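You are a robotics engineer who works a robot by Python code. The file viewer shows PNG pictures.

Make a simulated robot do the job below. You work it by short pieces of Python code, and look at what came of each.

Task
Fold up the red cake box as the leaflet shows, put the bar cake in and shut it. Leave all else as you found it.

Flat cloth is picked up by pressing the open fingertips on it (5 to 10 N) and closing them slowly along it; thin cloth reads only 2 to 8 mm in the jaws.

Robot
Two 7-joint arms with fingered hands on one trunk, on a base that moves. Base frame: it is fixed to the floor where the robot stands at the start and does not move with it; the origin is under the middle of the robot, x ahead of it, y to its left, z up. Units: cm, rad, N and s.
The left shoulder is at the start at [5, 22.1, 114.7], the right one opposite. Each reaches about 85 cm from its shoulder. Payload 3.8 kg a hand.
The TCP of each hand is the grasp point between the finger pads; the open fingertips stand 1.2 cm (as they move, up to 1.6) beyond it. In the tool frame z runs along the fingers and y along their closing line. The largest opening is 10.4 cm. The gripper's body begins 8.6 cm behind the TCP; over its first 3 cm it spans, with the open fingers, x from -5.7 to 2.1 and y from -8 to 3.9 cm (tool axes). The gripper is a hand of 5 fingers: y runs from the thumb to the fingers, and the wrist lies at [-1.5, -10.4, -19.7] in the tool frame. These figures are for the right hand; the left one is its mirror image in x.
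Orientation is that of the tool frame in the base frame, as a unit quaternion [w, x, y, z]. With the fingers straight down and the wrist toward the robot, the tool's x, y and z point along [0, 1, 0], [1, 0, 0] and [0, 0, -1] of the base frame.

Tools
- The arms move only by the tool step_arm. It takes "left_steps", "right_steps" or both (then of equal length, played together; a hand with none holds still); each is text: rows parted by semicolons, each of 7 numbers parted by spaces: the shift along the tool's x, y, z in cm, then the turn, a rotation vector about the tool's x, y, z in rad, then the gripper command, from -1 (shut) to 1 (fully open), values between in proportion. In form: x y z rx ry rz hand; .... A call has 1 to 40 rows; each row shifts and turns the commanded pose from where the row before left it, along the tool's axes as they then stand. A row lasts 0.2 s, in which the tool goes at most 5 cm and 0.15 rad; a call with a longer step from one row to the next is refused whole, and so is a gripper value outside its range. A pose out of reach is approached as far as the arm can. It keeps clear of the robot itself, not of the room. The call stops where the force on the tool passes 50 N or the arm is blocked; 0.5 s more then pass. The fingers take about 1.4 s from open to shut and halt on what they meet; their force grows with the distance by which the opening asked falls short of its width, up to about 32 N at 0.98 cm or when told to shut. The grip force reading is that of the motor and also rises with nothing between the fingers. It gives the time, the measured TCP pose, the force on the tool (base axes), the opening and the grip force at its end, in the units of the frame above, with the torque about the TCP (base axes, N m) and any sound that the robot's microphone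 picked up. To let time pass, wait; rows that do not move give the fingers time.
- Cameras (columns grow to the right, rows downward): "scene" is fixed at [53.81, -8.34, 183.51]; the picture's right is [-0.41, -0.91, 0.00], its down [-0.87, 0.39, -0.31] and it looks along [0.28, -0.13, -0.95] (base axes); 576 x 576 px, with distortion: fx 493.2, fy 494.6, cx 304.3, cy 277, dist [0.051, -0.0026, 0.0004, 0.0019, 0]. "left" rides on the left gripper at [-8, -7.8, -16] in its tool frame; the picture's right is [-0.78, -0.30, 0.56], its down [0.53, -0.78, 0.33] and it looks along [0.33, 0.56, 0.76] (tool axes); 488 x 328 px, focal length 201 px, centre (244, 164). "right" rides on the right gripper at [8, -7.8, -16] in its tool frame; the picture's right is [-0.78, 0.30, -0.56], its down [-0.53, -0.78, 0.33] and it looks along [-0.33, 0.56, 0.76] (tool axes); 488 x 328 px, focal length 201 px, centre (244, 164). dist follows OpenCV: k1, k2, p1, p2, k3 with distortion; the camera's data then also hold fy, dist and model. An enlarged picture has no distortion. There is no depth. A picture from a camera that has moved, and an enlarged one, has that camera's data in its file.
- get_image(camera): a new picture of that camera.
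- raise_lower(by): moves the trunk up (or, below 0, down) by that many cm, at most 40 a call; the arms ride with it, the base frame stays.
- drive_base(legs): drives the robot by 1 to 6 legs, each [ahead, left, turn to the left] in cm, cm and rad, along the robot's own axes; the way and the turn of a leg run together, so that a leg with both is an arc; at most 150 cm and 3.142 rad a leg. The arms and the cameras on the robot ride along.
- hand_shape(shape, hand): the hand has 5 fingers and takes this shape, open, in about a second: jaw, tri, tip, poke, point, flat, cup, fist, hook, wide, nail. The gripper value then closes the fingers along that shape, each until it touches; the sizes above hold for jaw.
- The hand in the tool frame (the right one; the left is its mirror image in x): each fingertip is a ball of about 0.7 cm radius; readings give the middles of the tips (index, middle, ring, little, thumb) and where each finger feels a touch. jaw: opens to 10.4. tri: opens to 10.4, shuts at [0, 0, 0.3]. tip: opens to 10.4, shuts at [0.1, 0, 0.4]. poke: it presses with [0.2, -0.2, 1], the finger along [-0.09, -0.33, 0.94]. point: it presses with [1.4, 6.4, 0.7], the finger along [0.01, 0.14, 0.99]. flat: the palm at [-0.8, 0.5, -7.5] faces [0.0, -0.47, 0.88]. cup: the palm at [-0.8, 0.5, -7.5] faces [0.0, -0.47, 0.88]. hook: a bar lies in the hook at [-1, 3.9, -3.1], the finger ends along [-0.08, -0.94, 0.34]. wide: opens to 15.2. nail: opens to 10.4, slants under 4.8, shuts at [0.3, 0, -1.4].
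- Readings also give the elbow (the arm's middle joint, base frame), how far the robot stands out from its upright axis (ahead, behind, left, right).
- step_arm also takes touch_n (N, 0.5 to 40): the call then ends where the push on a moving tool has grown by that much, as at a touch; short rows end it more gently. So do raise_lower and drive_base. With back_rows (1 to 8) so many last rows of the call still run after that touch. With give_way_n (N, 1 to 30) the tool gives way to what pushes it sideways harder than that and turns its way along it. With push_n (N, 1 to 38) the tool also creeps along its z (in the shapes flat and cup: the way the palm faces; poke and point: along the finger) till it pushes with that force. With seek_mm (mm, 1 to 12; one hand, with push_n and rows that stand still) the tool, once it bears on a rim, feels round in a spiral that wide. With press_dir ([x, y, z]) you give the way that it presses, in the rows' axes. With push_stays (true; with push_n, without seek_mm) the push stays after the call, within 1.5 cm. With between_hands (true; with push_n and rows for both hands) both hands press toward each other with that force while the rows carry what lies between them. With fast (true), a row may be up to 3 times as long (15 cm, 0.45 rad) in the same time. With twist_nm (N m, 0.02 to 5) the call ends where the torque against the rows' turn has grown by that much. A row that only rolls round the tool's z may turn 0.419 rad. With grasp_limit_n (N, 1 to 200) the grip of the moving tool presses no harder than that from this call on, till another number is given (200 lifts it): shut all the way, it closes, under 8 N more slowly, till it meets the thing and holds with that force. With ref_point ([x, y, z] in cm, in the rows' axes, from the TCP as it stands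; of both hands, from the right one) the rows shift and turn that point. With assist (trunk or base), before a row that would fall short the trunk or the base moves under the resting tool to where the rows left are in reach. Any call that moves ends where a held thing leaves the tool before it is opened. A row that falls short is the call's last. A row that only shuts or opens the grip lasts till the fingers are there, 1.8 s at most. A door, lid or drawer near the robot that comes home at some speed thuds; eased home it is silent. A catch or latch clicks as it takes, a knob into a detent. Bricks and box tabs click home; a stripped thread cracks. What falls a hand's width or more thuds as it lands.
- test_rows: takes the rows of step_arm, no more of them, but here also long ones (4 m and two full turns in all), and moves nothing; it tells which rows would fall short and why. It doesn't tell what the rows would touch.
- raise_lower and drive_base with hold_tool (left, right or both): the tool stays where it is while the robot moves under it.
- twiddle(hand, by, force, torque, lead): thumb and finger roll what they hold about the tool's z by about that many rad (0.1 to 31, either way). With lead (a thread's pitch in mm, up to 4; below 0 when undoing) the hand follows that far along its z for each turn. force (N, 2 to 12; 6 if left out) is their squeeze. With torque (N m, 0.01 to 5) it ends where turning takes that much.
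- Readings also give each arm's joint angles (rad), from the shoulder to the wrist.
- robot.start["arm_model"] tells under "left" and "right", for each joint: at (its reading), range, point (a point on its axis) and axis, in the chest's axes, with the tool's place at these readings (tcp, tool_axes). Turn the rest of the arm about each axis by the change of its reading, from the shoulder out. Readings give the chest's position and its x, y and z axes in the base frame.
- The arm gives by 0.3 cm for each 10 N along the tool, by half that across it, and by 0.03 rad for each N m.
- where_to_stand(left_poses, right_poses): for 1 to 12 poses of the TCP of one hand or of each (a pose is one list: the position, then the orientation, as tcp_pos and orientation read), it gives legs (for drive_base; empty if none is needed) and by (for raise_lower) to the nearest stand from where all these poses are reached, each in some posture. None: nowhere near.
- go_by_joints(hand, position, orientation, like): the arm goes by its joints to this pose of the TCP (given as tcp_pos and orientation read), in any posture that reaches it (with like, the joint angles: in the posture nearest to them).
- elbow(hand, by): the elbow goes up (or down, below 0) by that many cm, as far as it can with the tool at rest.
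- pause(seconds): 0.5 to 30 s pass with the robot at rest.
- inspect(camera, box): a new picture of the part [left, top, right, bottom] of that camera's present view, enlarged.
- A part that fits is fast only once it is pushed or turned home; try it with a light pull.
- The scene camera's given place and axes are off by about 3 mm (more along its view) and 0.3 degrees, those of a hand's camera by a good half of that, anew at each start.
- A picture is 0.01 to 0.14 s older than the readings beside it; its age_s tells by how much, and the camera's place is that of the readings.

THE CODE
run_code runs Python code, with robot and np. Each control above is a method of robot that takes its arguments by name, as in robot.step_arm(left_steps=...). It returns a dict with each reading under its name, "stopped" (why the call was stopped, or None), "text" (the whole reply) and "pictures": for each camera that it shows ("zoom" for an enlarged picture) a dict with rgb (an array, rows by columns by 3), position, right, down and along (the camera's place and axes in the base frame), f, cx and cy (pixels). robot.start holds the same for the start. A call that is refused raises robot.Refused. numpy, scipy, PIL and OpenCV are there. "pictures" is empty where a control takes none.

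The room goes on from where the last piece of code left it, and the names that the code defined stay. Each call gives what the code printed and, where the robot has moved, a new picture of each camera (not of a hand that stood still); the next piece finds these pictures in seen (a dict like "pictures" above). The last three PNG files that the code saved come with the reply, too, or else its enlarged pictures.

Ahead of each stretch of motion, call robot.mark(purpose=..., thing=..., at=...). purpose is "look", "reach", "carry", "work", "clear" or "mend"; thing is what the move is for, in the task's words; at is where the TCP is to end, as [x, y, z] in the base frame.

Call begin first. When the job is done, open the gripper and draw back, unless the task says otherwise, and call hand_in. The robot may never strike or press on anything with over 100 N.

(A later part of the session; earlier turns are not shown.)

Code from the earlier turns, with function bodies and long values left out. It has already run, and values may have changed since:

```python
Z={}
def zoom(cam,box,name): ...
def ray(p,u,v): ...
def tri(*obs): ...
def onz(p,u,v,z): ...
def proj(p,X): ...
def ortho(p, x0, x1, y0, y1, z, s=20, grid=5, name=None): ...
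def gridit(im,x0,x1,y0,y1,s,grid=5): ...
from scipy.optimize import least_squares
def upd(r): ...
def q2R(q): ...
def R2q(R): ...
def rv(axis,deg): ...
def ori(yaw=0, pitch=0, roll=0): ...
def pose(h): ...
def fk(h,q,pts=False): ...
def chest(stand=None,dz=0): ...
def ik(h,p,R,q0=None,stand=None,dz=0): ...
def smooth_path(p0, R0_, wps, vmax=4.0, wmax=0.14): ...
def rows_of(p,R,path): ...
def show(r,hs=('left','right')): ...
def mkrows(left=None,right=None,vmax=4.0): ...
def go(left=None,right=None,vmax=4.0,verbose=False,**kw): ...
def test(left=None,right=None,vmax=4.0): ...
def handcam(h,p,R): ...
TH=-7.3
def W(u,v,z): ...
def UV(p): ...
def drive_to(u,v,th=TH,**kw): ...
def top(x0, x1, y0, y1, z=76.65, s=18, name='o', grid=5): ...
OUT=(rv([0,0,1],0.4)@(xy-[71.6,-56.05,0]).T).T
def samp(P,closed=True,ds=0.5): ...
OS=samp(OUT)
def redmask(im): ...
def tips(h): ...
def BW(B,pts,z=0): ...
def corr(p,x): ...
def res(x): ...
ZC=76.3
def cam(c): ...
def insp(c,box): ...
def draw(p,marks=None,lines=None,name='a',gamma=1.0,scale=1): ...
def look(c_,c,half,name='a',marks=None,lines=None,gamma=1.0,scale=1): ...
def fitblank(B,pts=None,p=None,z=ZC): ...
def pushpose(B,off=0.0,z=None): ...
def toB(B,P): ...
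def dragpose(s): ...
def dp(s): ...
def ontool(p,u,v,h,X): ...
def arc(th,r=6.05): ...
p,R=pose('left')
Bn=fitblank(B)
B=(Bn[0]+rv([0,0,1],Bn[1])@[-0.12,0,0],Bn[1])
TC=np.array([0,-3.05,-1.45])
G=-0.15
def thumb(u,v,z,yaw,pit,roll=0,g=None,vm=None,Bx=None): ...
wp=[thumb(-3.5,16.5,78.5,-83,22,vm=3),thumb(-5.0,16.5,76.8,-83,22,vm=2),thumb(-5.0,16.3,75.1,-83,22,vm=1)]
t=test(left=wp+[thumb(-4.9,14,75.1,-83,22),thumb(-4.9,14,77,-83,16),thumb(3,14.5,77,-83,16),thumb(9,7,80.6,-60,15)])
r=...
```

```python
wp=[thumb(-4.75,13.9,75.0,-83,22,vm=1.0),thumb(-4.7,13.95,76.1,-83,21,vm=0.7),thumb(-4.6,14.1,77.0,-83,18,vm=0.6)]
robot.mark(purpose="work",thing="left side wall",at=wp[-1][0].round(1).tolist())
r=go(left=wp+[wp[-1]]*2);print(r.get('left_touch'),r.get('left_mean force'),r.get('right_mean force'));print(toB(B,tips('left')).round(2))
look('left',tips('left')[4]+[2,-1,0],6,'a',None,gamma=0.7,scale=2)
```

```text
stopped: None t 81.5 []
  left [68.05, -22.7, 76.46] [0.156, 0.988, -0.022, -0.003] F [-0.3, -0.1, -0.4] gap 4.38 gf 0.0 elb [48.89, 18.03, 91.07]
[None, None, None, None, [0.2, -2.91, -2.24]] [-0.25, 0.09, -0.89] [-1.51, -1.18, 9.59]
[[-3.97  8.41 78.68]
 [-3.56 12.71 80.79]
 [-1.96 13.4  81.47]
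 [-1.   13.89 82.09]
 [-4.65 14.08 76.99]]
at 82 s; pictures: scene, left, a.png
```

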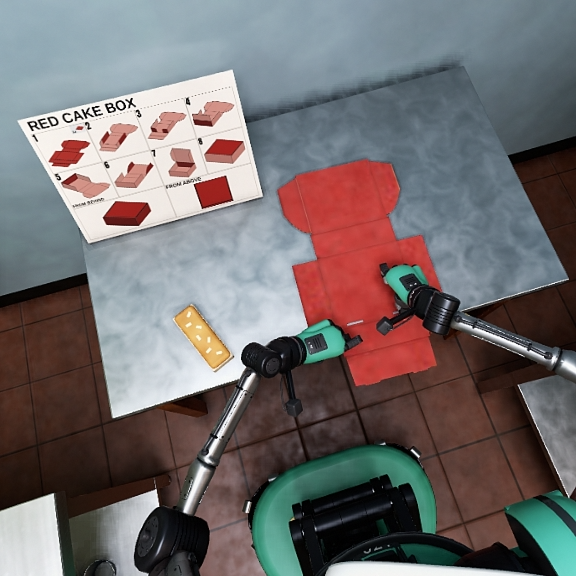

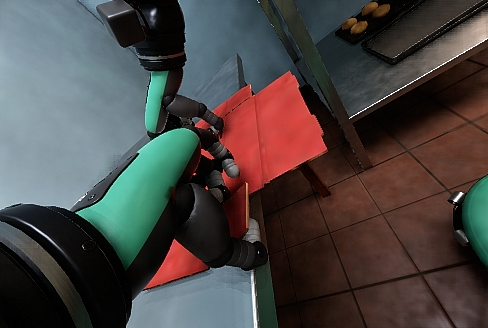

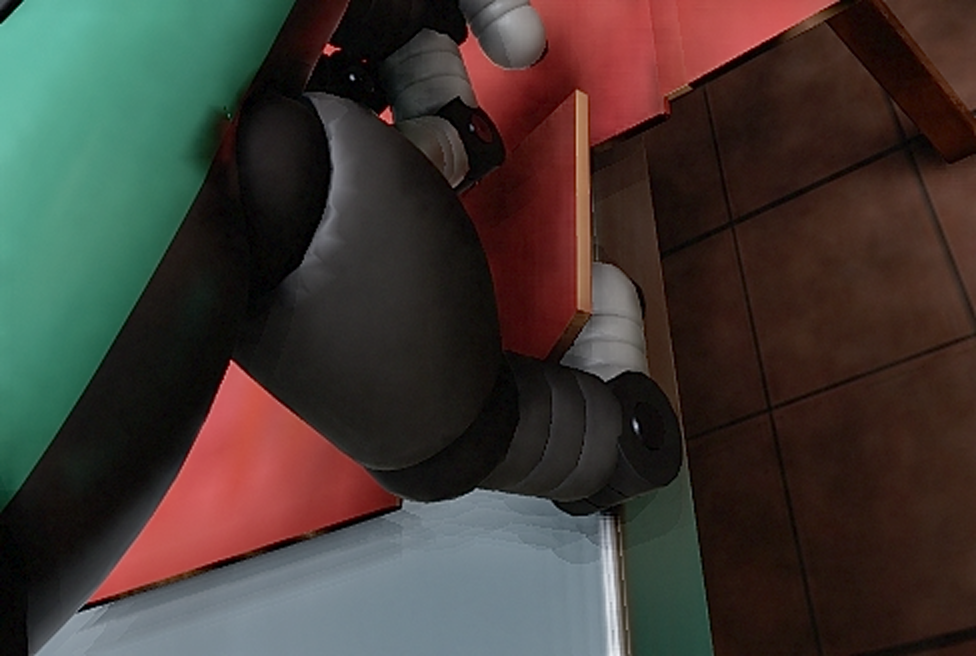

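```python
wp=[thumb(-3.6,14.5,77.0,-83,18,vm=1.0),thumb(3.0,14.6,77.05,-83,16,vm=1.1)]
robot.mark(purpose="work",thing="left side wall",at=wp[-1][0].round(1).tolist())
r=go(left=wp+[wp[-1]]*2);print(r.get('left_touch'),r.get('left_mean force'),r.get('right_mean force'));print(toB(B,tips('left')).round(2))
look('left',tips('left')[4]+[-2,-1,0],6,'a',None,gamma=0.7,scale=2)
```

```text
stopped: None t 83.8 []
  left [75.54, -23.41, 76.45] [0.14, 0.99, -0.017, -0.003] F [-1.5, 1.2, -1.0] gap 4.38 gf 0.1 elb [52.71, 13.26, 93.68]
[None, None, None, None, [0.17, -2.73, -2.11]] [-1.14, 1.34, -1.73] [2.09, -1.94, 10.64]
[[ 3.58  8.87 78.59]
 [ 3.95 13.11 80.84]
 [ 5.55 13.79 81.52]
 [ 6.51 14.27 82.16]
 [ 2.83 14.59 77.09]]
at 84 s; pictures: scene, left, a.png
```

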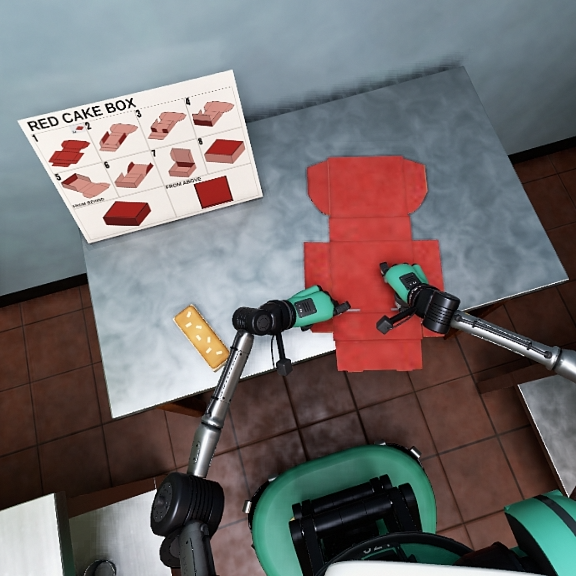

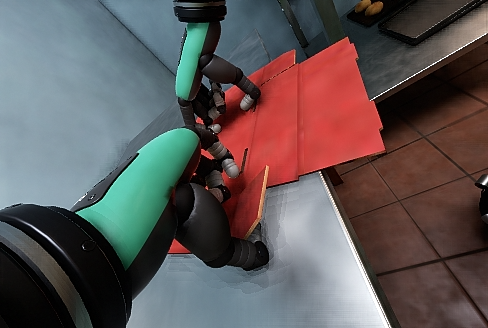

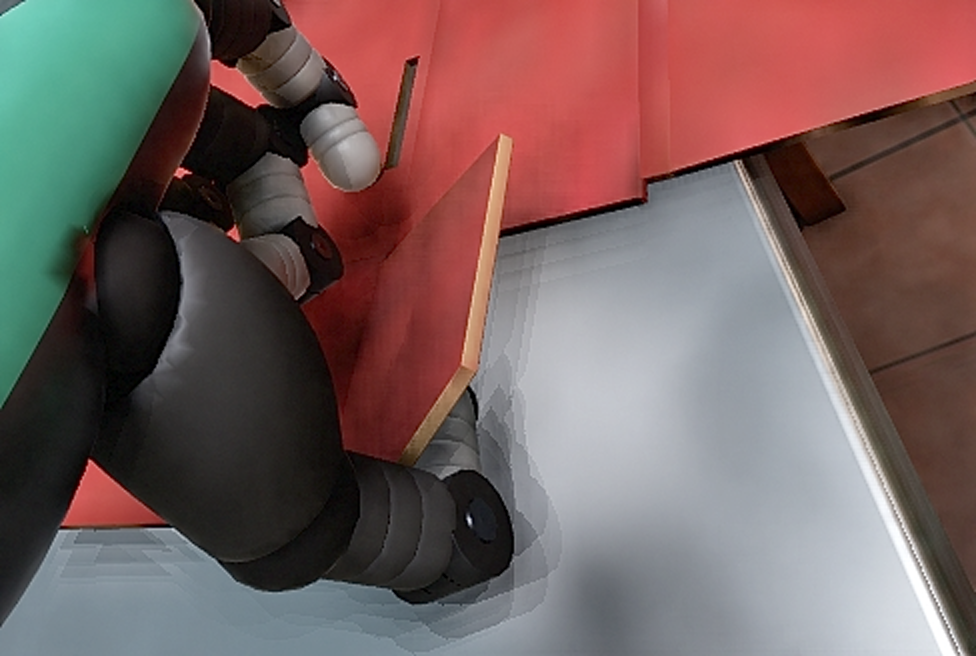

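```python
OSf=OS[~((OS[:,1]>9.7)&(OS[:,0]<18))]
Bn=fitblank((np.array([72.5,-33,0]),-24),OSf);B=(Bn[0]+rv([0,0,1],Bn[1])@[-0.12,0,0],Bn[1])
print(toB(B,tips('left')).round(2),toB(B,tips('right')).round(2))
def panels(sl=0,sr=0,el=0,er=0,fo=0,fs=0,fi=0,bk=0,ld=0,fl=0,fr=0):
    # outlines in box frame (z from card top), angles in deg
    P={}
    def hinge(pts,o,ax,deg): return (rv(ax,deg)@(np.array(pts,float)-o).T).T+o
    for s,a,e,f,n in((1,sl,el,fl,'l'),(-1,sr,er,fr,'r')):
        w=[[0.27,9.55*s,0],[16.9,9.55*s,0],[16.9,15.6*s,0],[0.27,15.6*s,0]]
        ear=hinge([[0.27,9.85*s,0],[0.27,15.45*s,0],[-3.65,15.45*s,0],[-5.6,14.47*s,0],[-5.6,9.85*s,0]],[0.27,0,0],[0,1,0],e)
        P['wall'+n]=hinge(w,[0,9.55*s,0],[s,0,0],a);P['ear'+n]=hinge(ear,[0,9.55*s,0],[s,0,0],a)
        fp=hinge([[23.85,9.2*s,0],[24.1,10.28*s,0],[25.3,11.7*s,0],[27.2,13.1*s,0],[29.65,14.36*s,0],[36.62,14.36*s,0],[38.7,9.2*s,0]],[0,9.2*s,0],[s,0,0],f)
        P['flap'+n]=hinge(hinge(fp,[23.23,0,0],[0,-1,0],ld),[17.15,0,0],[0,-1,0],bk)
    P['base']=np.array([[0,9.55,0],[17.15,9.55,0],[17.15,-9.55,0],[0,-9.55,0]],float)
    P['back']=hinge([[17.15,9.55,0],[23.23,9.55,0],[23.23,-9.55,0],[17.15,-9.55,0]],[17.15,0,0],[0,-1,0],bk)
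    P['lid']=hinge(hinge([[23.23,9.2,0],[39.35,9.2,0],[39.35,-9.2,0],[23.23,-9.2,0]],[23.23,0,0],[0,-1,0],ld),[17.15,0,0],[0,-1,0],bk)
    P['outer']=hinge([[0,9.7,0],[-6.12,9.7,0],[-6.12,-9.7,0],[0,-9.7,0]],[0,0,0],[0,1,0],fo)
    P['strip']=hinge(hinge([[-6.12,9.3,0],[-6.72,9.3,0],[-6.72,-9.3,0],[-6.12,-9.3,0]],[-6.12,0,0],[0,1,0],fs),[0,0,0],[0,1,0],fo)
    P['inner']=hinge(hinge(hinge([[-6.72,9.3,0],[-12.58,9.03,0],[-12.58,-9.03,0],[-6.72,-9.3,0]],[-6.72,0,0],[0,1,0],fi),[-6.12,0,0],[0,1,0],fs),[0,0,0],[0,1,0],fo)
    return P
def outl(B,keys=None,**a): return [BW(B,v,ZC-0.05) for k,v in panels(**a).items() if keys is None or k in keys]
look('left',tips('left')[4]+[-2,-1,0],7,'a',None,outl(B,['earl','walll','outer','base'],sl=8,el=35),gamma=0.7,scale=2)
look('right',BW(B,[[6,10,0]],ZC)[0],8,'b',None,None,gamma=1.2,scale=2)
```

```text
blank [ 72.26 -34.2  -22.59] uv [  5.7  -33.75   0.  ] rel yaw -15.29 inl 0.69
[[-0.21  8.9  78.59]
 [-0.81 13.12 80.84]
 [ 0.59 14.14 81.52]
 [ 1.42 14.83 82.16]
 [-2.24 14.3  77.09]] [[ 7.53 -2.64 77.07]
 [ 4.77 -4.67 80.37]
 [ 4.9  -6.21 81.1 ]
 [ 5.22 -7.35 81.84]
 [ 2.1  -4.71 76.99]]
at 84 s; pictures: fit.png, a.png, b.png
```

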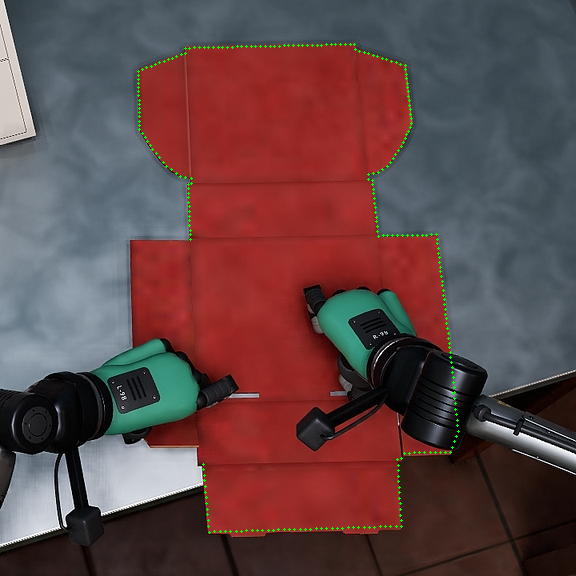

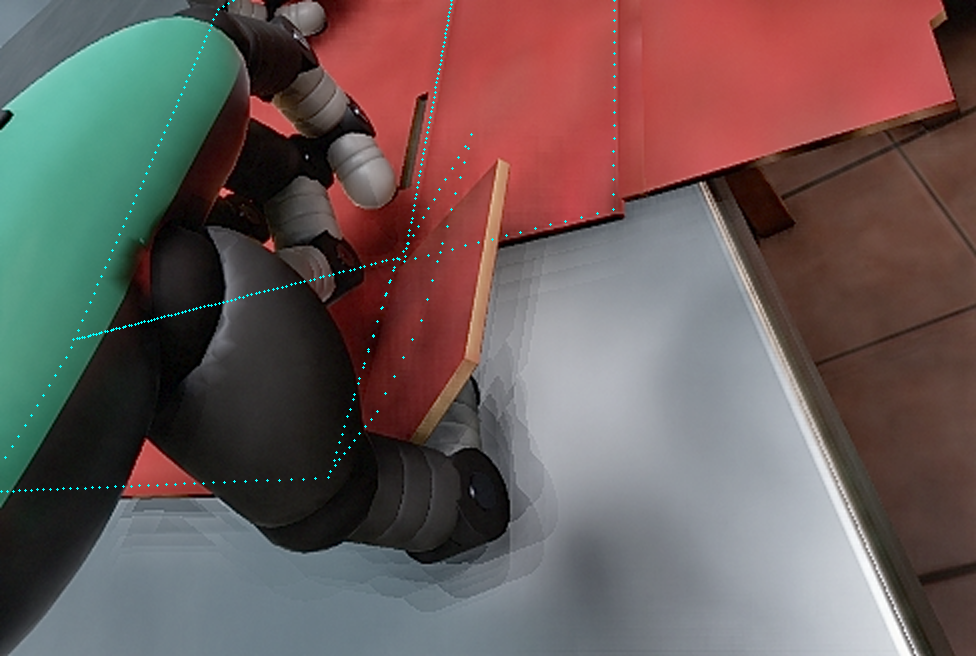

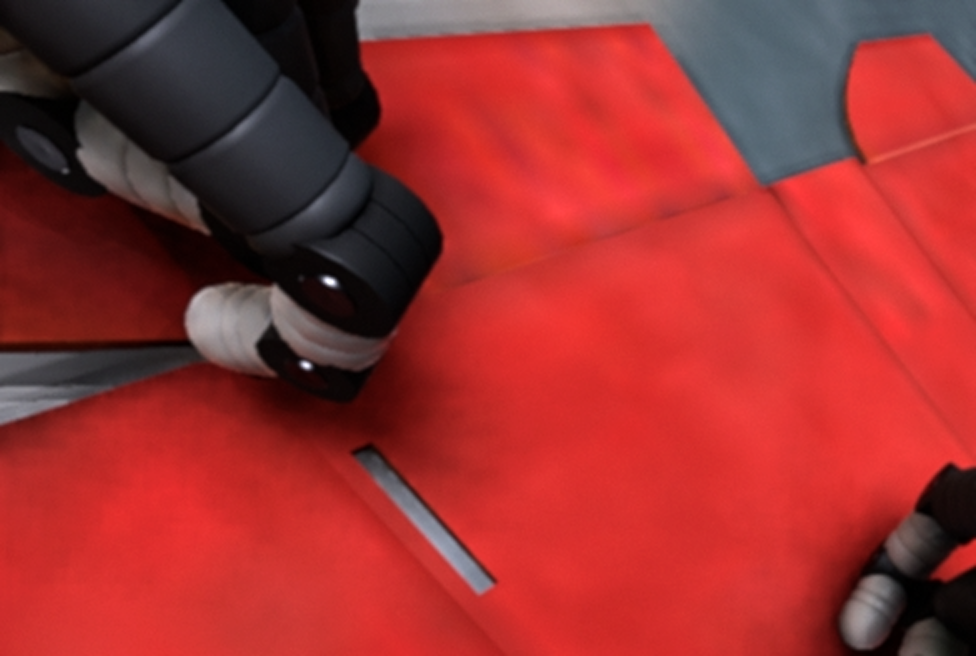

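```python
p,R=pose('right');R2=R@rv([1,0,0],0)
R2=ori(-3.15,-1.2)
robot.mark(purpose="work",thing="floor panel of the box",at=p.round(1).tolist())
r=go(right=[(p,R2,G)]*6,push_n=24,push_stays=True);print(r.get('right_touch'),r['right_torque'])
wp=[thumb(-1.6,14.55,76.98,-72,15,vm=0.5),thumb(2.0,14.6,76.98,-72,15,vm=0.6)]
robot.mark(purpose="work",thing="left side wall",at=wp[-1][0].round(1).tolist())
r=go(left=wp+[wp[-1]]*2);print(r.get('left_touch'),r.get('left_mean force'),r.get('right_mean force'))
Bn=fitblank(B,OSf);B=(Bn[0]+rv([0,0,1],Bn[1])@[-0.12,0,0],Bn[1]);print(toB(B,tips('left')).round(2))
look('left',tips('left')[4]+[-2,-1,0],7,'a',None,outl(B,['earl','walll','outer'],sl=18,el=25),gamma=0.7,scale=2)
```

```text
stopped: None t 85.5 []
  right [75.25, -39.52, 75.57] [-0.003, 0.724, 0.69, -0.003] F [-0.5, -5.0, 24.7] gap 4.44 gf 0.1 elb [38.17, -57.4, 103.91]
[[0.46, 2.51, -0.71], None, None, None, [-0.47, -2.54, -0.66]] [-0.01, 0.27, 0.2]
stopped: None t 88.0 []
  left [79.12, -24.74, 76.41] [0.128, 0.991, -0.04, -0.006] F [-0.9, 3.8, -0.6] gap 4.4 gf 0.1 elb [55.16, 8.62, 96.41]
[None, None, None, None, [0.51, -2.72, -1.66]] [-3.74, 5.22, 0.19] [1.23, -4.61, 22.75]
blank [ 73.28 -34.11 -29.29] uv [  6.7  -33.53   0.  ] rel yaw -21.99 inl 0.73
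[[ 1.6   8.72 78.49]
 [ 0.73 12.83 80.84]
 [ 2.06 13.94 81.53]
 [ 2.85 14.67 82.18]
 [-0.75 14.04 77.16]]
at 88 s; pictures: scene, right, left, fit.png, a.png
```

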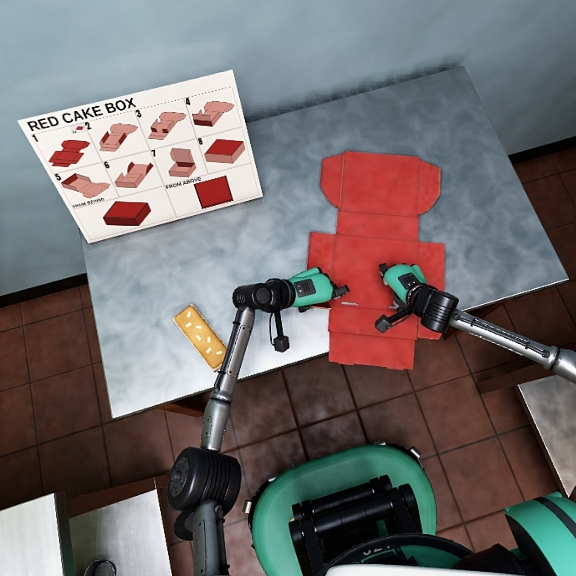

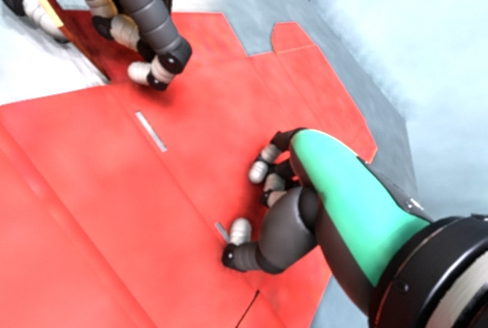

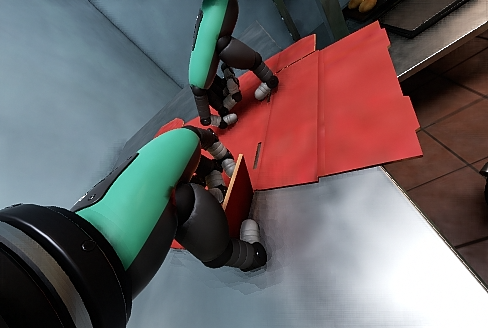

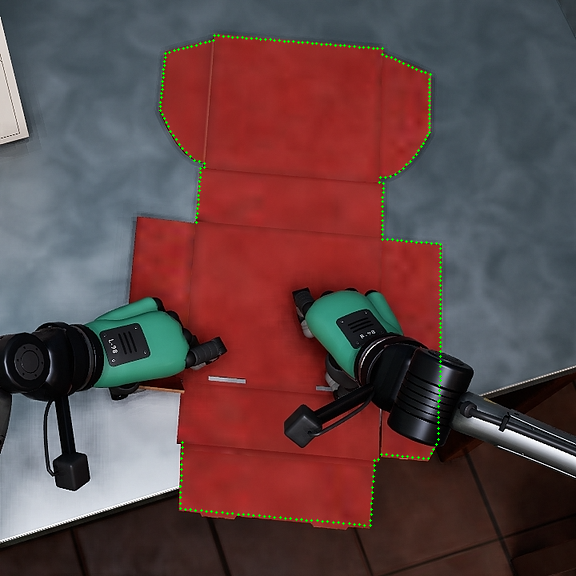

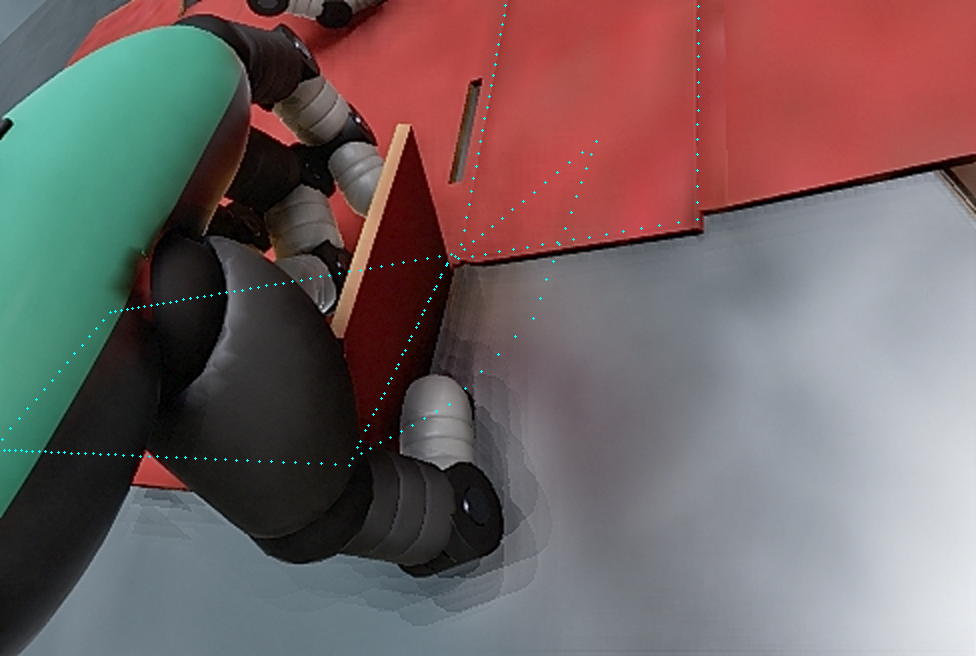

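```python
a=Z['a']
def fitang(B,obs,x0,fixed={}):
    # obs: list of (pic,u,v,panel,corner index)
    ks=list(x0)
    def f(x):
        P=panels(**{**fixed,**dict(zip(ks,x))})
        return np.concatenate([(proj(p,BW(B,P[k][i],ZC-0.1))[0]-[u,v])/p['f']*np.linalg.norm(BW(B,P[k][i],ZC)[0]-p['position']) for p,u,v,k,i in obs])
    s=least_squares(f,[x0[k] for k in ks]);print(dict(zip(ks,s.x.round(1))),'res cm',s.fun.round(2));return dict(zip(ks,s.x))
fitang(B,[(a,404/2,125/2,'earl',4),(a,338/2,335/2,'earl',3)],dict(sl=5,el=70))
look('right',BW(B,[[4,13,0]],ZC+1.5)[0],8,'b',None,outl(B,['earl','walll'],sl=0,el=75),gamma=1.2,scale=2)
look('scene',BW(B,[[10,12,0]],ZC)[0],10,'c',None,outl(B,['earl','walll'],sl=0,el=75),gamma=0.8,scale=1.4)
```

```text
{'sl': np.float64(2.4), 'el': np.float64(62.9)} res cm [-0.01 -0.12  0.01  0.07]
at 88 s; pictures: b.png, c.png
```

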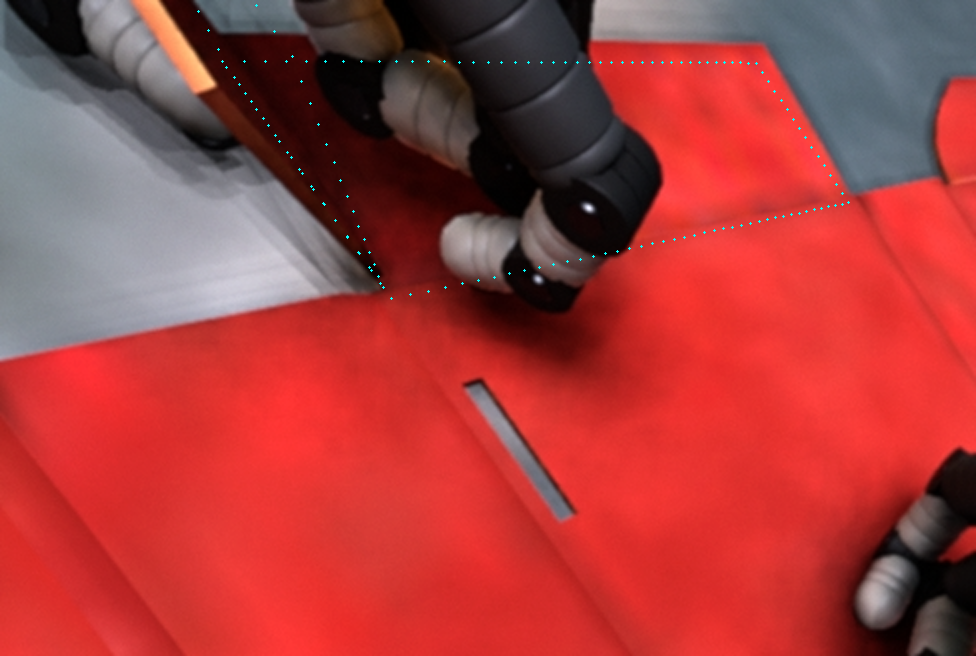

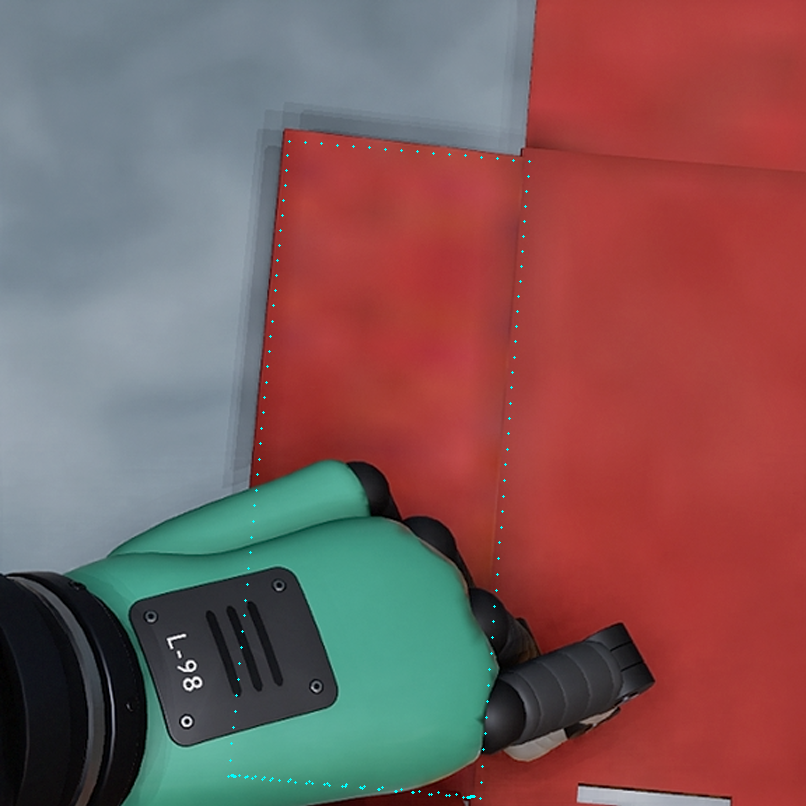

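```python
p,R=pose('left');Qb=rv([0,0,1],B[1])
def d3(u,v,z): return Qb@np.array([u,v,z],float)
def rot2(r,h,th): t=np.radians(th);return np.array([r*np.cos(t)-h*np.sin(t)-r, r*np.sin(t)+h*np.cos(t)-h])
wp=[(p+d3(-0.7,0,0.1),R,G,0.5)]
for th in(4,9,15,21,27,33):
    dv,dz=rot2(5.9,3.0,th);wp.append((p+d3(-0.7,dv-0.3*min(1,th/9),dz*0.9),R,G,0.7))
robot.mark(purpose="work",thing="left side wall",at=wp[-1][0].round(1).tolist())
r=go(left=wp+[wp[-1]]*2);print(r.get('left_touch'),Qb.T@r.get('left_mean force'),r.get('right_mean force'));print(toB(B,tips('left')).round(2))
look('right',BW(B,[[4,12,0]],ZC+2.5)[0],8,'b',None,outl(B,['earl','walll'],sl=35,el=55),gamma=1.2,scale=2)
look('left',tips('left')[4]+[-1,-1,0],7,'a',None,outl(B,['earl','walll'],sl=35,el=55),gamma=0.7,scale=2)
```

```text
stopped: None t 91.2 []
  left [77.32, -27.02, 78.81] [0.129, 0.991, -0.041, -0.005] F [-0.5, -0.1, -0.1] gap 4.39 gf 0.0 elb [55.11, 9.32, 96.25]
[None, None, None, None, [1.32, -4.16, -4.51]] [-0.63283631  0.12656304 -0.24      ] [-0.91, -0.32, 22.62]
[[ 1.14  5.85 80.9 ]
 [ 0.27  9.97 83.24]
 [ 1.6  11.07 83.94]
 [ 2.38 11.8  84.58]
 [-1.2  11.17 79.56]]
at 91 s; pictures: scene, left, b.png, a.png
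```

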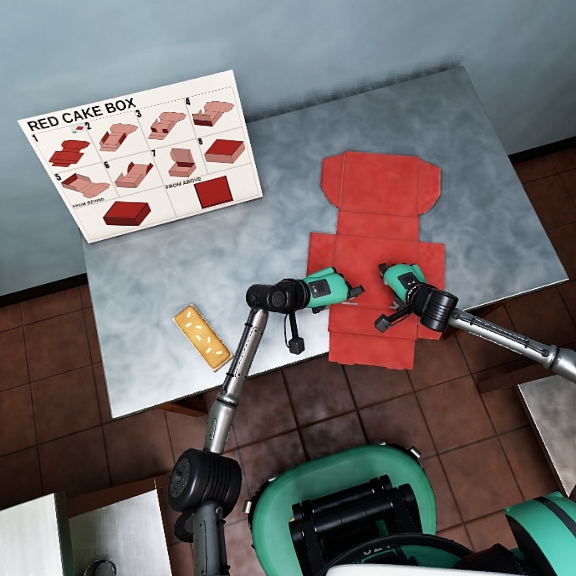

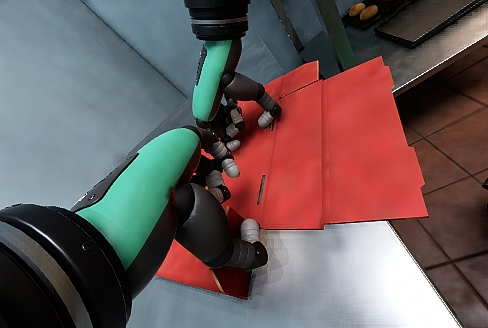

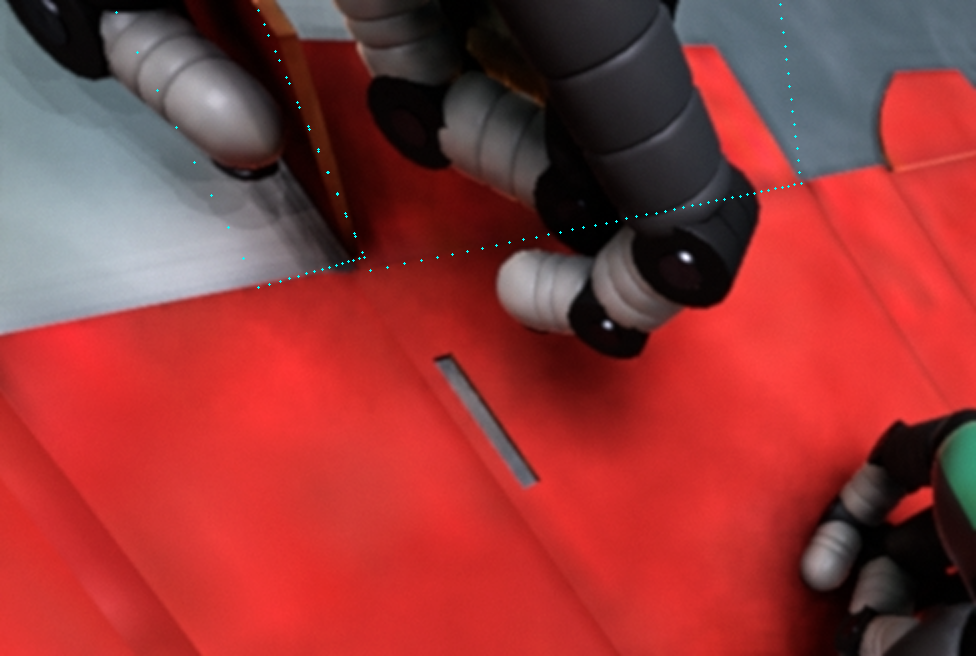

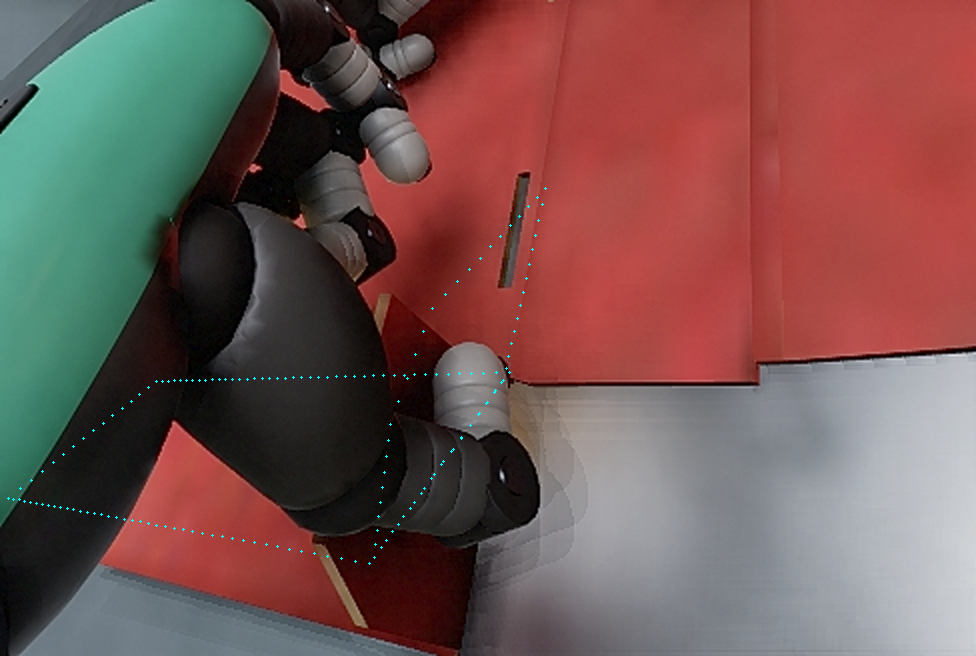

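```python
a=Z['a']
Bn=fitblank(B,OSf);B=(Bn[0]+rv([0,0,1],Bn[1])@[-0.12,0,0],Bn[1])
fitang(B,[(a,385/2,294/2,'earl',4),(a,318/2,542/2,'earl',3),(a,362/2,626/2,'earl',2)],dict(sl=5,el=80))
for uv in [(510,378),(757,379),(530,173),(512,287)]: print(toB(B,onz(a,uv[0]/2,uv[1]/2,76.25)).round(2))
print(toB(B,tips('right')).round(2), toB(B,handcam('right',*pose('right'))['position']))
print(toB(B,[W(0.45,v,0) for v in(-10,-30,-50)]).round(2))
for u,v,z,yw,pt in [(0.3,13.5,79,0,0),(0.3,5,79,0,0),(0.3,5,79,-15,0)]:
    print(ik('left',BW(B,[[u,v,0]],z)[0],ori(B[1]+yw,pt)))
for u,v,z,yw,pt in [(11,-5,75.7,60,0),(10,-5,75.7,90,0),(0.3,-13.5,79,0,0),(0.3,-5,79,0,0),(9,-13,76,85,0),(9,-13,76,70,15)]:
    print(ik('right',BW(B,[[u,v,0]],z)[0],ori(B[1]+yw,pt)))
```

```text
blank [ 73.29 -34.12 -29.41] uv [  6.71 -33.54   0.  ] rel yaw -22.11 inl 0.73
{'sl': np.float64(-0.4), 'el': np.float64(80.7)} res cm [-0.07 -0.06  0.    0.04  0.1  -0.07]
[[ 0.15  9.72 76.25]]
[[-6.07  9.82 76.25]]
[[ 0.57  3.58 76.25]]
[[ 0.55  7.22 76.25]]
[[ 6.44 -2.31 77.01]
 [ 4.35 -4.48 80.36]
 [ 4.81 -6.04 81.12]
 [ 5.26 -7.18 81.74]
 [ 1.84 -4.81 77.03]] [[-6.100266    0.19865082 91.51691023]]
[[-14.54  19.45   0.  ]
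 [ -7.01   0.92   0.  ]
 [  0.52 -17.61   0.  ]]
(array([ 1.10045061,  0.27322371, -1.24793925,  1.42948958,  0.5473298 ,
       -1.11142005,  0.76028818]), 0.0, array([57., 13., 99.]), 0.67)
(array([ 1.16337431,  0.09017566, -1.37552215,  1.34646843,  0.50969243,
       -1.15025363,  0.92789839]), 0.0, array([ 57.,   8., 100.]), 0.49)
(array([ 1.14735654,  0.13117999, -1.32816366,  1.34092773,  0.65510968,
       -1.02448983,  0.58703766]), 0.0, array([ 57.,   9., 100.]), 0.53)
(array([ 0.87272769,  0.81347775, -0.85526931,  1.3089694 ,  1.31373659,
       -0.87235382, -0.45557238]), 0.0, array([ 40., -54., 100.]), 1.13)
(array([ 0.96167506,  0.68288879, -0.79995944,  1.03302238,  1.57145958,
       -1.17833909, -1.18153131]), 0.0, array([ 43., -51., 100.]), 0.83)
(array([ 0.76255689,  1.26330241, -1.05539905,  2.10696047,  0.49233117,
       -1.18294317,  1.39591293]), 0.0, array([ 31., -60., 107.]), 0.41)
(array([ 0.97843931,  0.99967516, -1.23838166,  2.00821072,  0.45869996,
       -1.35213098,  1.45917268]), 0.0, array([ 37., -57., 104.]), 0.51)
(array([ 0.79317489,  0.87555697, -0.6729995 ,  1.19161174,  1.62584896,
       -1.16581625, -1.16666233]), 0.0, array([ 38., -55., 100.]), 0.84)
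(array([ 1.03664279,  1.16559325, -1.33981454,  1.3391642 , -0.71476021,
        0.60110239,  1.7614541 ]), 0.0, array([ 34., -59., 107.]), 1.17)
at 91 s; pictures: fit.png
```

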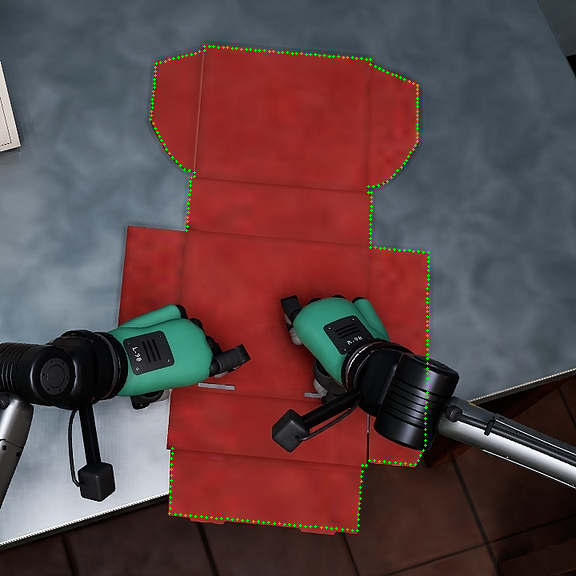

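```python
p,R=pose('left')
def at(u,v,z,yaw,pit=0,roll=0,g=None,vm=None):
    w=(BW(B,[[u,v,0]],z)[0],ori(B[1]+yaw,pit,roll),G if g is None else g);return w+(vm,) if vm else w
wp=[(p+d3(-1.0,0.8,1.2),R,G,1.5),(p+d3(-1.2,2.0,4.2),R,G,2.5),at(-1.2,13.5,84.5,-8,vm=3)]
robot.mark(purpose="mend",thing="left ear",at=wp[-1][0].round(1).tolist())
t=test(left=wp+[at(-1,13.7,80.5,-8),at(-0.5,9.5,82.5,-8),at(0,5.3,80.8,-8)])
r=go(left=wp)
r=upd(robot.hand_shape(shape='tip',hand='left'));print(r['left_fingertips'],r['left_finger_gap'])
look('right',BW(B,[[0,12,0]],ZC+2.5)[0],7,'b',None,outl(B,['earl','walll'],sl=0,el=70),gamma=1.2,scale=2)
look('left',BW(B,[[0,12,0]],ZC+2.5)[0],7,'a',None,outl(B,['earl','walll'],sl=0,el=70),gamma=0.7,scale=2)
```

```text
every row is in reach
left fingertips at the last pose, as now bent (base frame): [[78.1, -31.3, 82.3], [76.1, -28.5, 85.6], [76.9, -27.1, 86.4], [77.4, -26.2, 87.1], [73.5, -27.7, 82.4]]
stopped: None t 94.0 []
  left [78.98, -21.73, 84.69] [0.002, 0.896, 0.444, -0.003] F [-0.1, -0.9, 0.3] gap 4.43 gf 0.1 elb [54.8, 12.63, 96.13]
[[-0.02, 5.57, 0.35], [0.84, -0.42, -4.69], [2.51, -0.68, -5.48], [3.53, -0.84, -6.19], [-0.24, -5.94, 0.23]] 9.05
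at 95 s; pictures: scene, left, b.png, a.png
```

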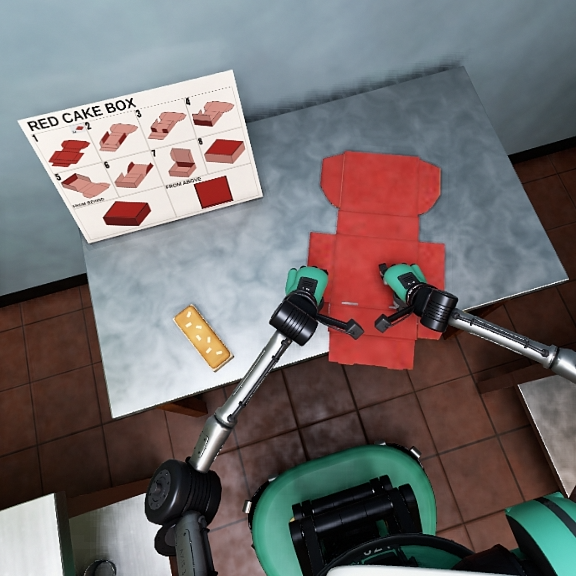

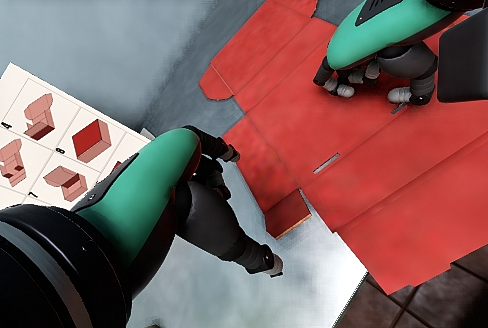

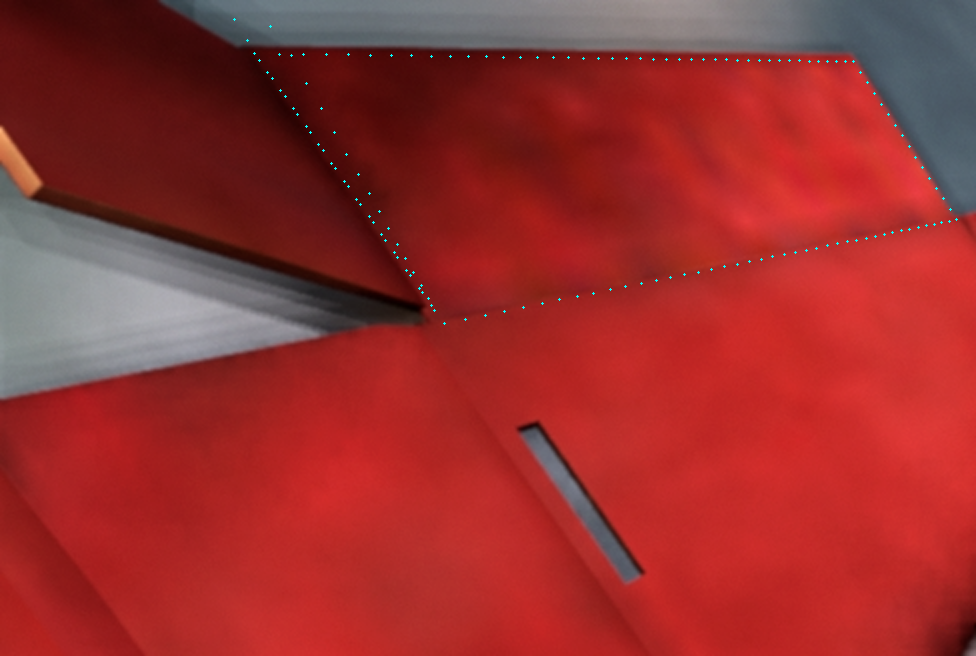

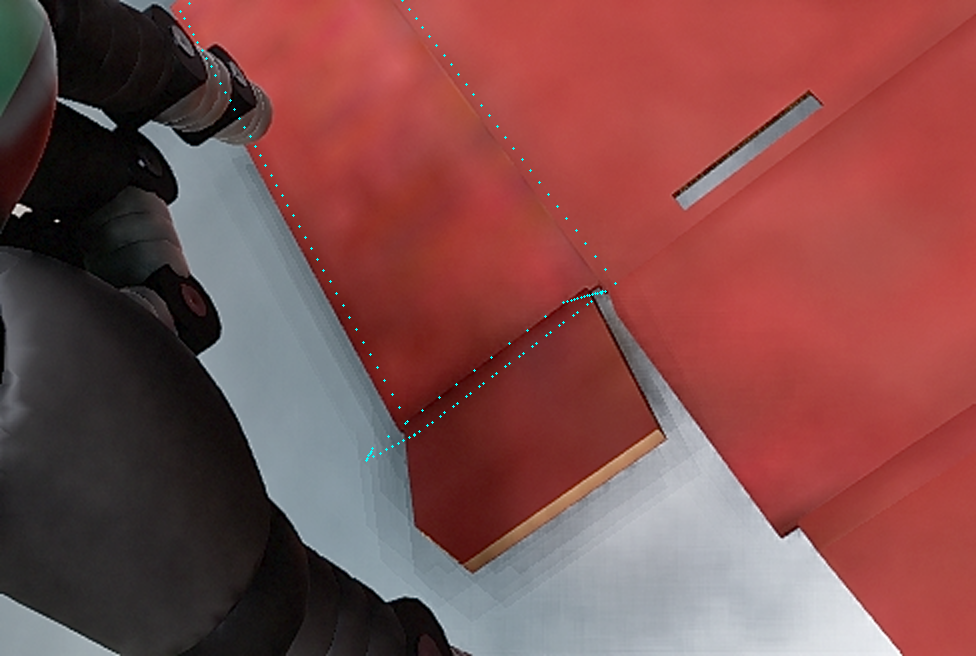

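```python
a=Z['a'];b=Z['b']
for uv in [(600,287),(783,533),(809,92),(673,196),(404,432)]: print(toB(B,onz(a,uv[0]/2,uv[1]/2,76.25)).round(2))
B=(B[0]+d3(0,0.15,0),B[1])
fitang(B,[(a,662/2,434/2,'earl',4),(a,469/2,569/2,'earl',3),(a,414/2,524/2,'earl',2),(b,38/2,192/2,'earl',4)],dict(sl=0,el=40))
```

```text
[[ 0.39  9.88 76.25]]
[[-5.9   9.87 76.25]]
[[ 1.05  3.69 76.25]]
[[ 1.06  7.33 76.25]]
[[ 0.47 15.79 76.25]]
{'sl': np.float64(1.1), 'el': np.float64(39.5)} res cm [ 0.24  0.05  0.09  0.15  0.25  0.32  0.42 -0.2 ]
at 95 s; pictures: none, as the robot has not moved
```

```python
B=(B[0]+d3(0.2,0.05,0),B[1])
def earpt(d,phi,v): return (0.27-d*np.cos(np.radians(phi)),v,76.2+d*np.sin(np.radians(phi)))
e=earpt(4.3,70,12.6)
w=at(*e,0,20,g=0.9);w=(w[0]-w[1]@[0,0,0.35],w[1],0.9)
robot.mark(purpose="reach",thing="left ear",at=w[0].round(1).tolist())
r=go(left=[(w[0]+[0,0,2.2],w[1],0.9,1.5),w+(1.2,)])
r=upd(robot.step_arm(left_steps="0 0 0 0 0 0 -1",grasp_limit_n=14));show(r,['left']);print(r.get('left_touch'),r['left_fingertips'])
look('left',w[0],6,'a',None,outl(B,['earl','walll'],sl=0,el=70),gamma=0.7,scale=2)
```

```text
stopped: None t 96.4 []
  left [78.12, -22.22, 80.48] [0.149, 0.851, 0.496, 0.088] F [-0.7, 0.4, 0.6] gap 9.22 gf 0.0 elb [49.39, 15.77, 91.07]
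stopped: None t 100.6 []
  left [78.25, -22.25, 80.42] [0.149, 0.851, 0.496, 0.088] F [0.9, 1.4, -0.1] gap 0.46 gf 14.0 elb [49.4, 15.88, 91.38]
[[-0.3, -0.32, 0.31], None, None, None, [-0.11, -0.77, 0.11]] [[-0.29, 0.09, 0.33], [0.86, -0.36, -5.29], [2.44, -0.76, -6.05], [3.62, -0.73, -6.67], [-0.13, -1.21, 0.18]]
at 101 s; pictures: scene, left, a.png
```

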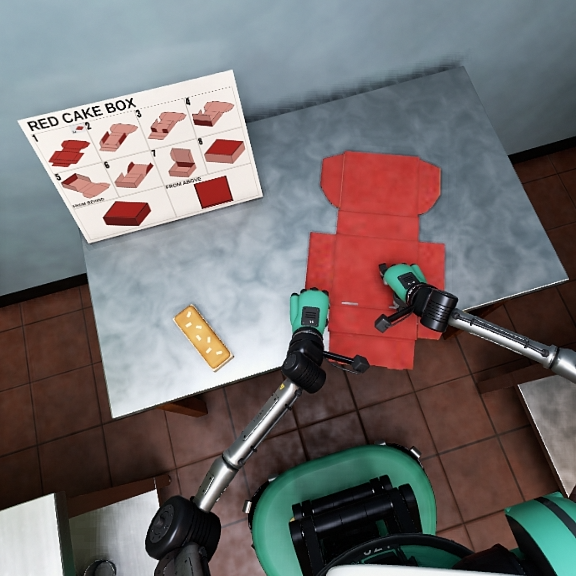

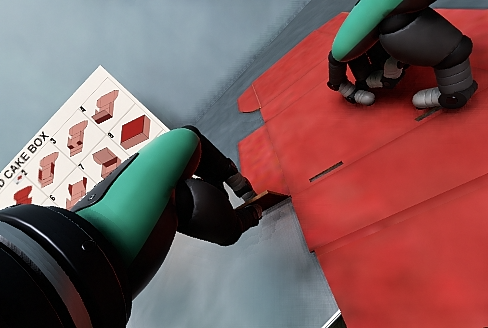

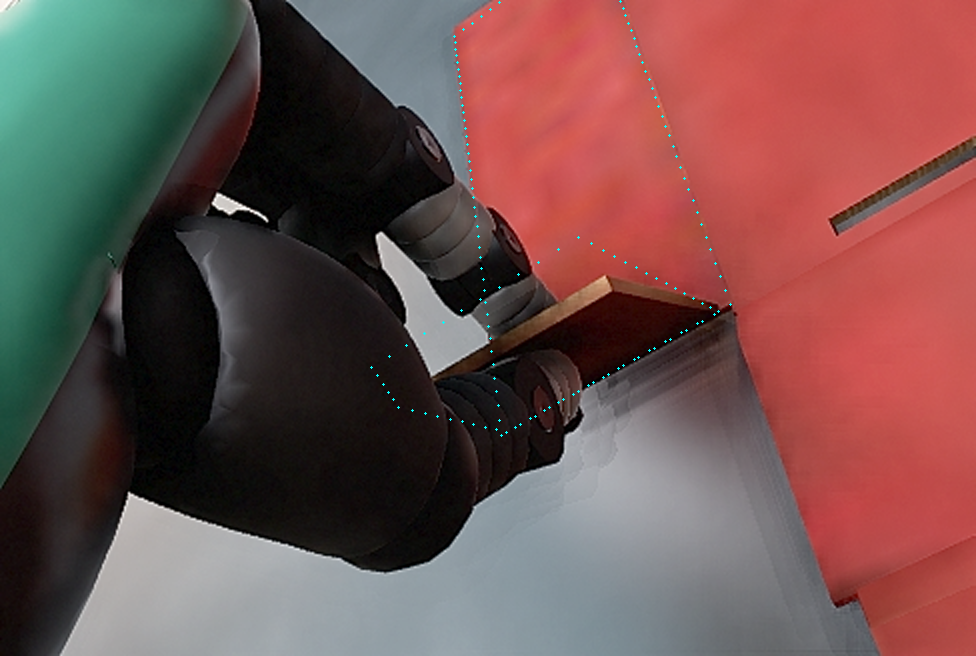

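```python
B0=B;B1=(W(-2.55,-33.0,0),TH)
p,R=pose('left');R_d0=R.copy();loc=rv([0,0,1],-B0[1])@(p-B0[0])
pe=B1[0]+rv([0,0,1],B1[1])@loc;p_d0=p.copy()
def dragpose(s): return p_d0+(pe-p_d0)*s, rv([0,0,1],(B1[1]-B0[1])*s)@R_d0
pr,Rr=pose('right')
hp=BW(B1,[[10,-5,0]],78)[0];Rh=ori(TH+12,-1)
robot.mark(purpose="clear",thing="floor panel of the box",at=(pr+[0,0,2]).round(1).tolist())
r=go(right=[(pr+[0,0,2.2],Rr,G,1.2)])
robot.mark(purpose="carry",thing="red cake box blank",at=pe.round(1).tolist())
Lw=[(*dragpose(s),-1) for s in(0.03,0.08,0.15,0.24,0.33,0.42,0.51,0.6,0.66)]
r=go(left=Lw,right=[(hp,Rh,G,0.5)])
Bn=fitblank((B0[0]+(B1[0]-B0[0])*.66,-15),OSf);B=Bn
```

```text
stopped: stopped in row 2 (right hand): the held thing left the tool; the commanded pose is now the measured one t 101.6 []
  right [75.16, -39.42, 75.73] [-0.005, 0.726, 0.687, -0.005] F [0.0, -0.8, 2.2] gap 4.45 gf 0.0 elb [38.09, -57.45, 104.44]
stopped: None t 104.6 []
  left [68.89, -20.47, 80.46] [0.139, 0.782, 0.598, 0.105] F [0.0, 0.8, -0.4] gap 0.37 gf 14.2 elb [43.06, 15.64, 87.76]
  right [73.39, -38.59, 77.77] [-0.005, 0.677, 0.736, -0.007] F [0.6, -0.5, -0.2] gap 4.48 gf 0.1 elb [36.4, -58.36, 105.45]
blank [ 66.42 -33.2  -17.78] uv [ -0.23 -33.5    0.  ] rel yaw -10.48 inl 0.77
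at 105 s; pictures: scene, right, left, fit.png
```

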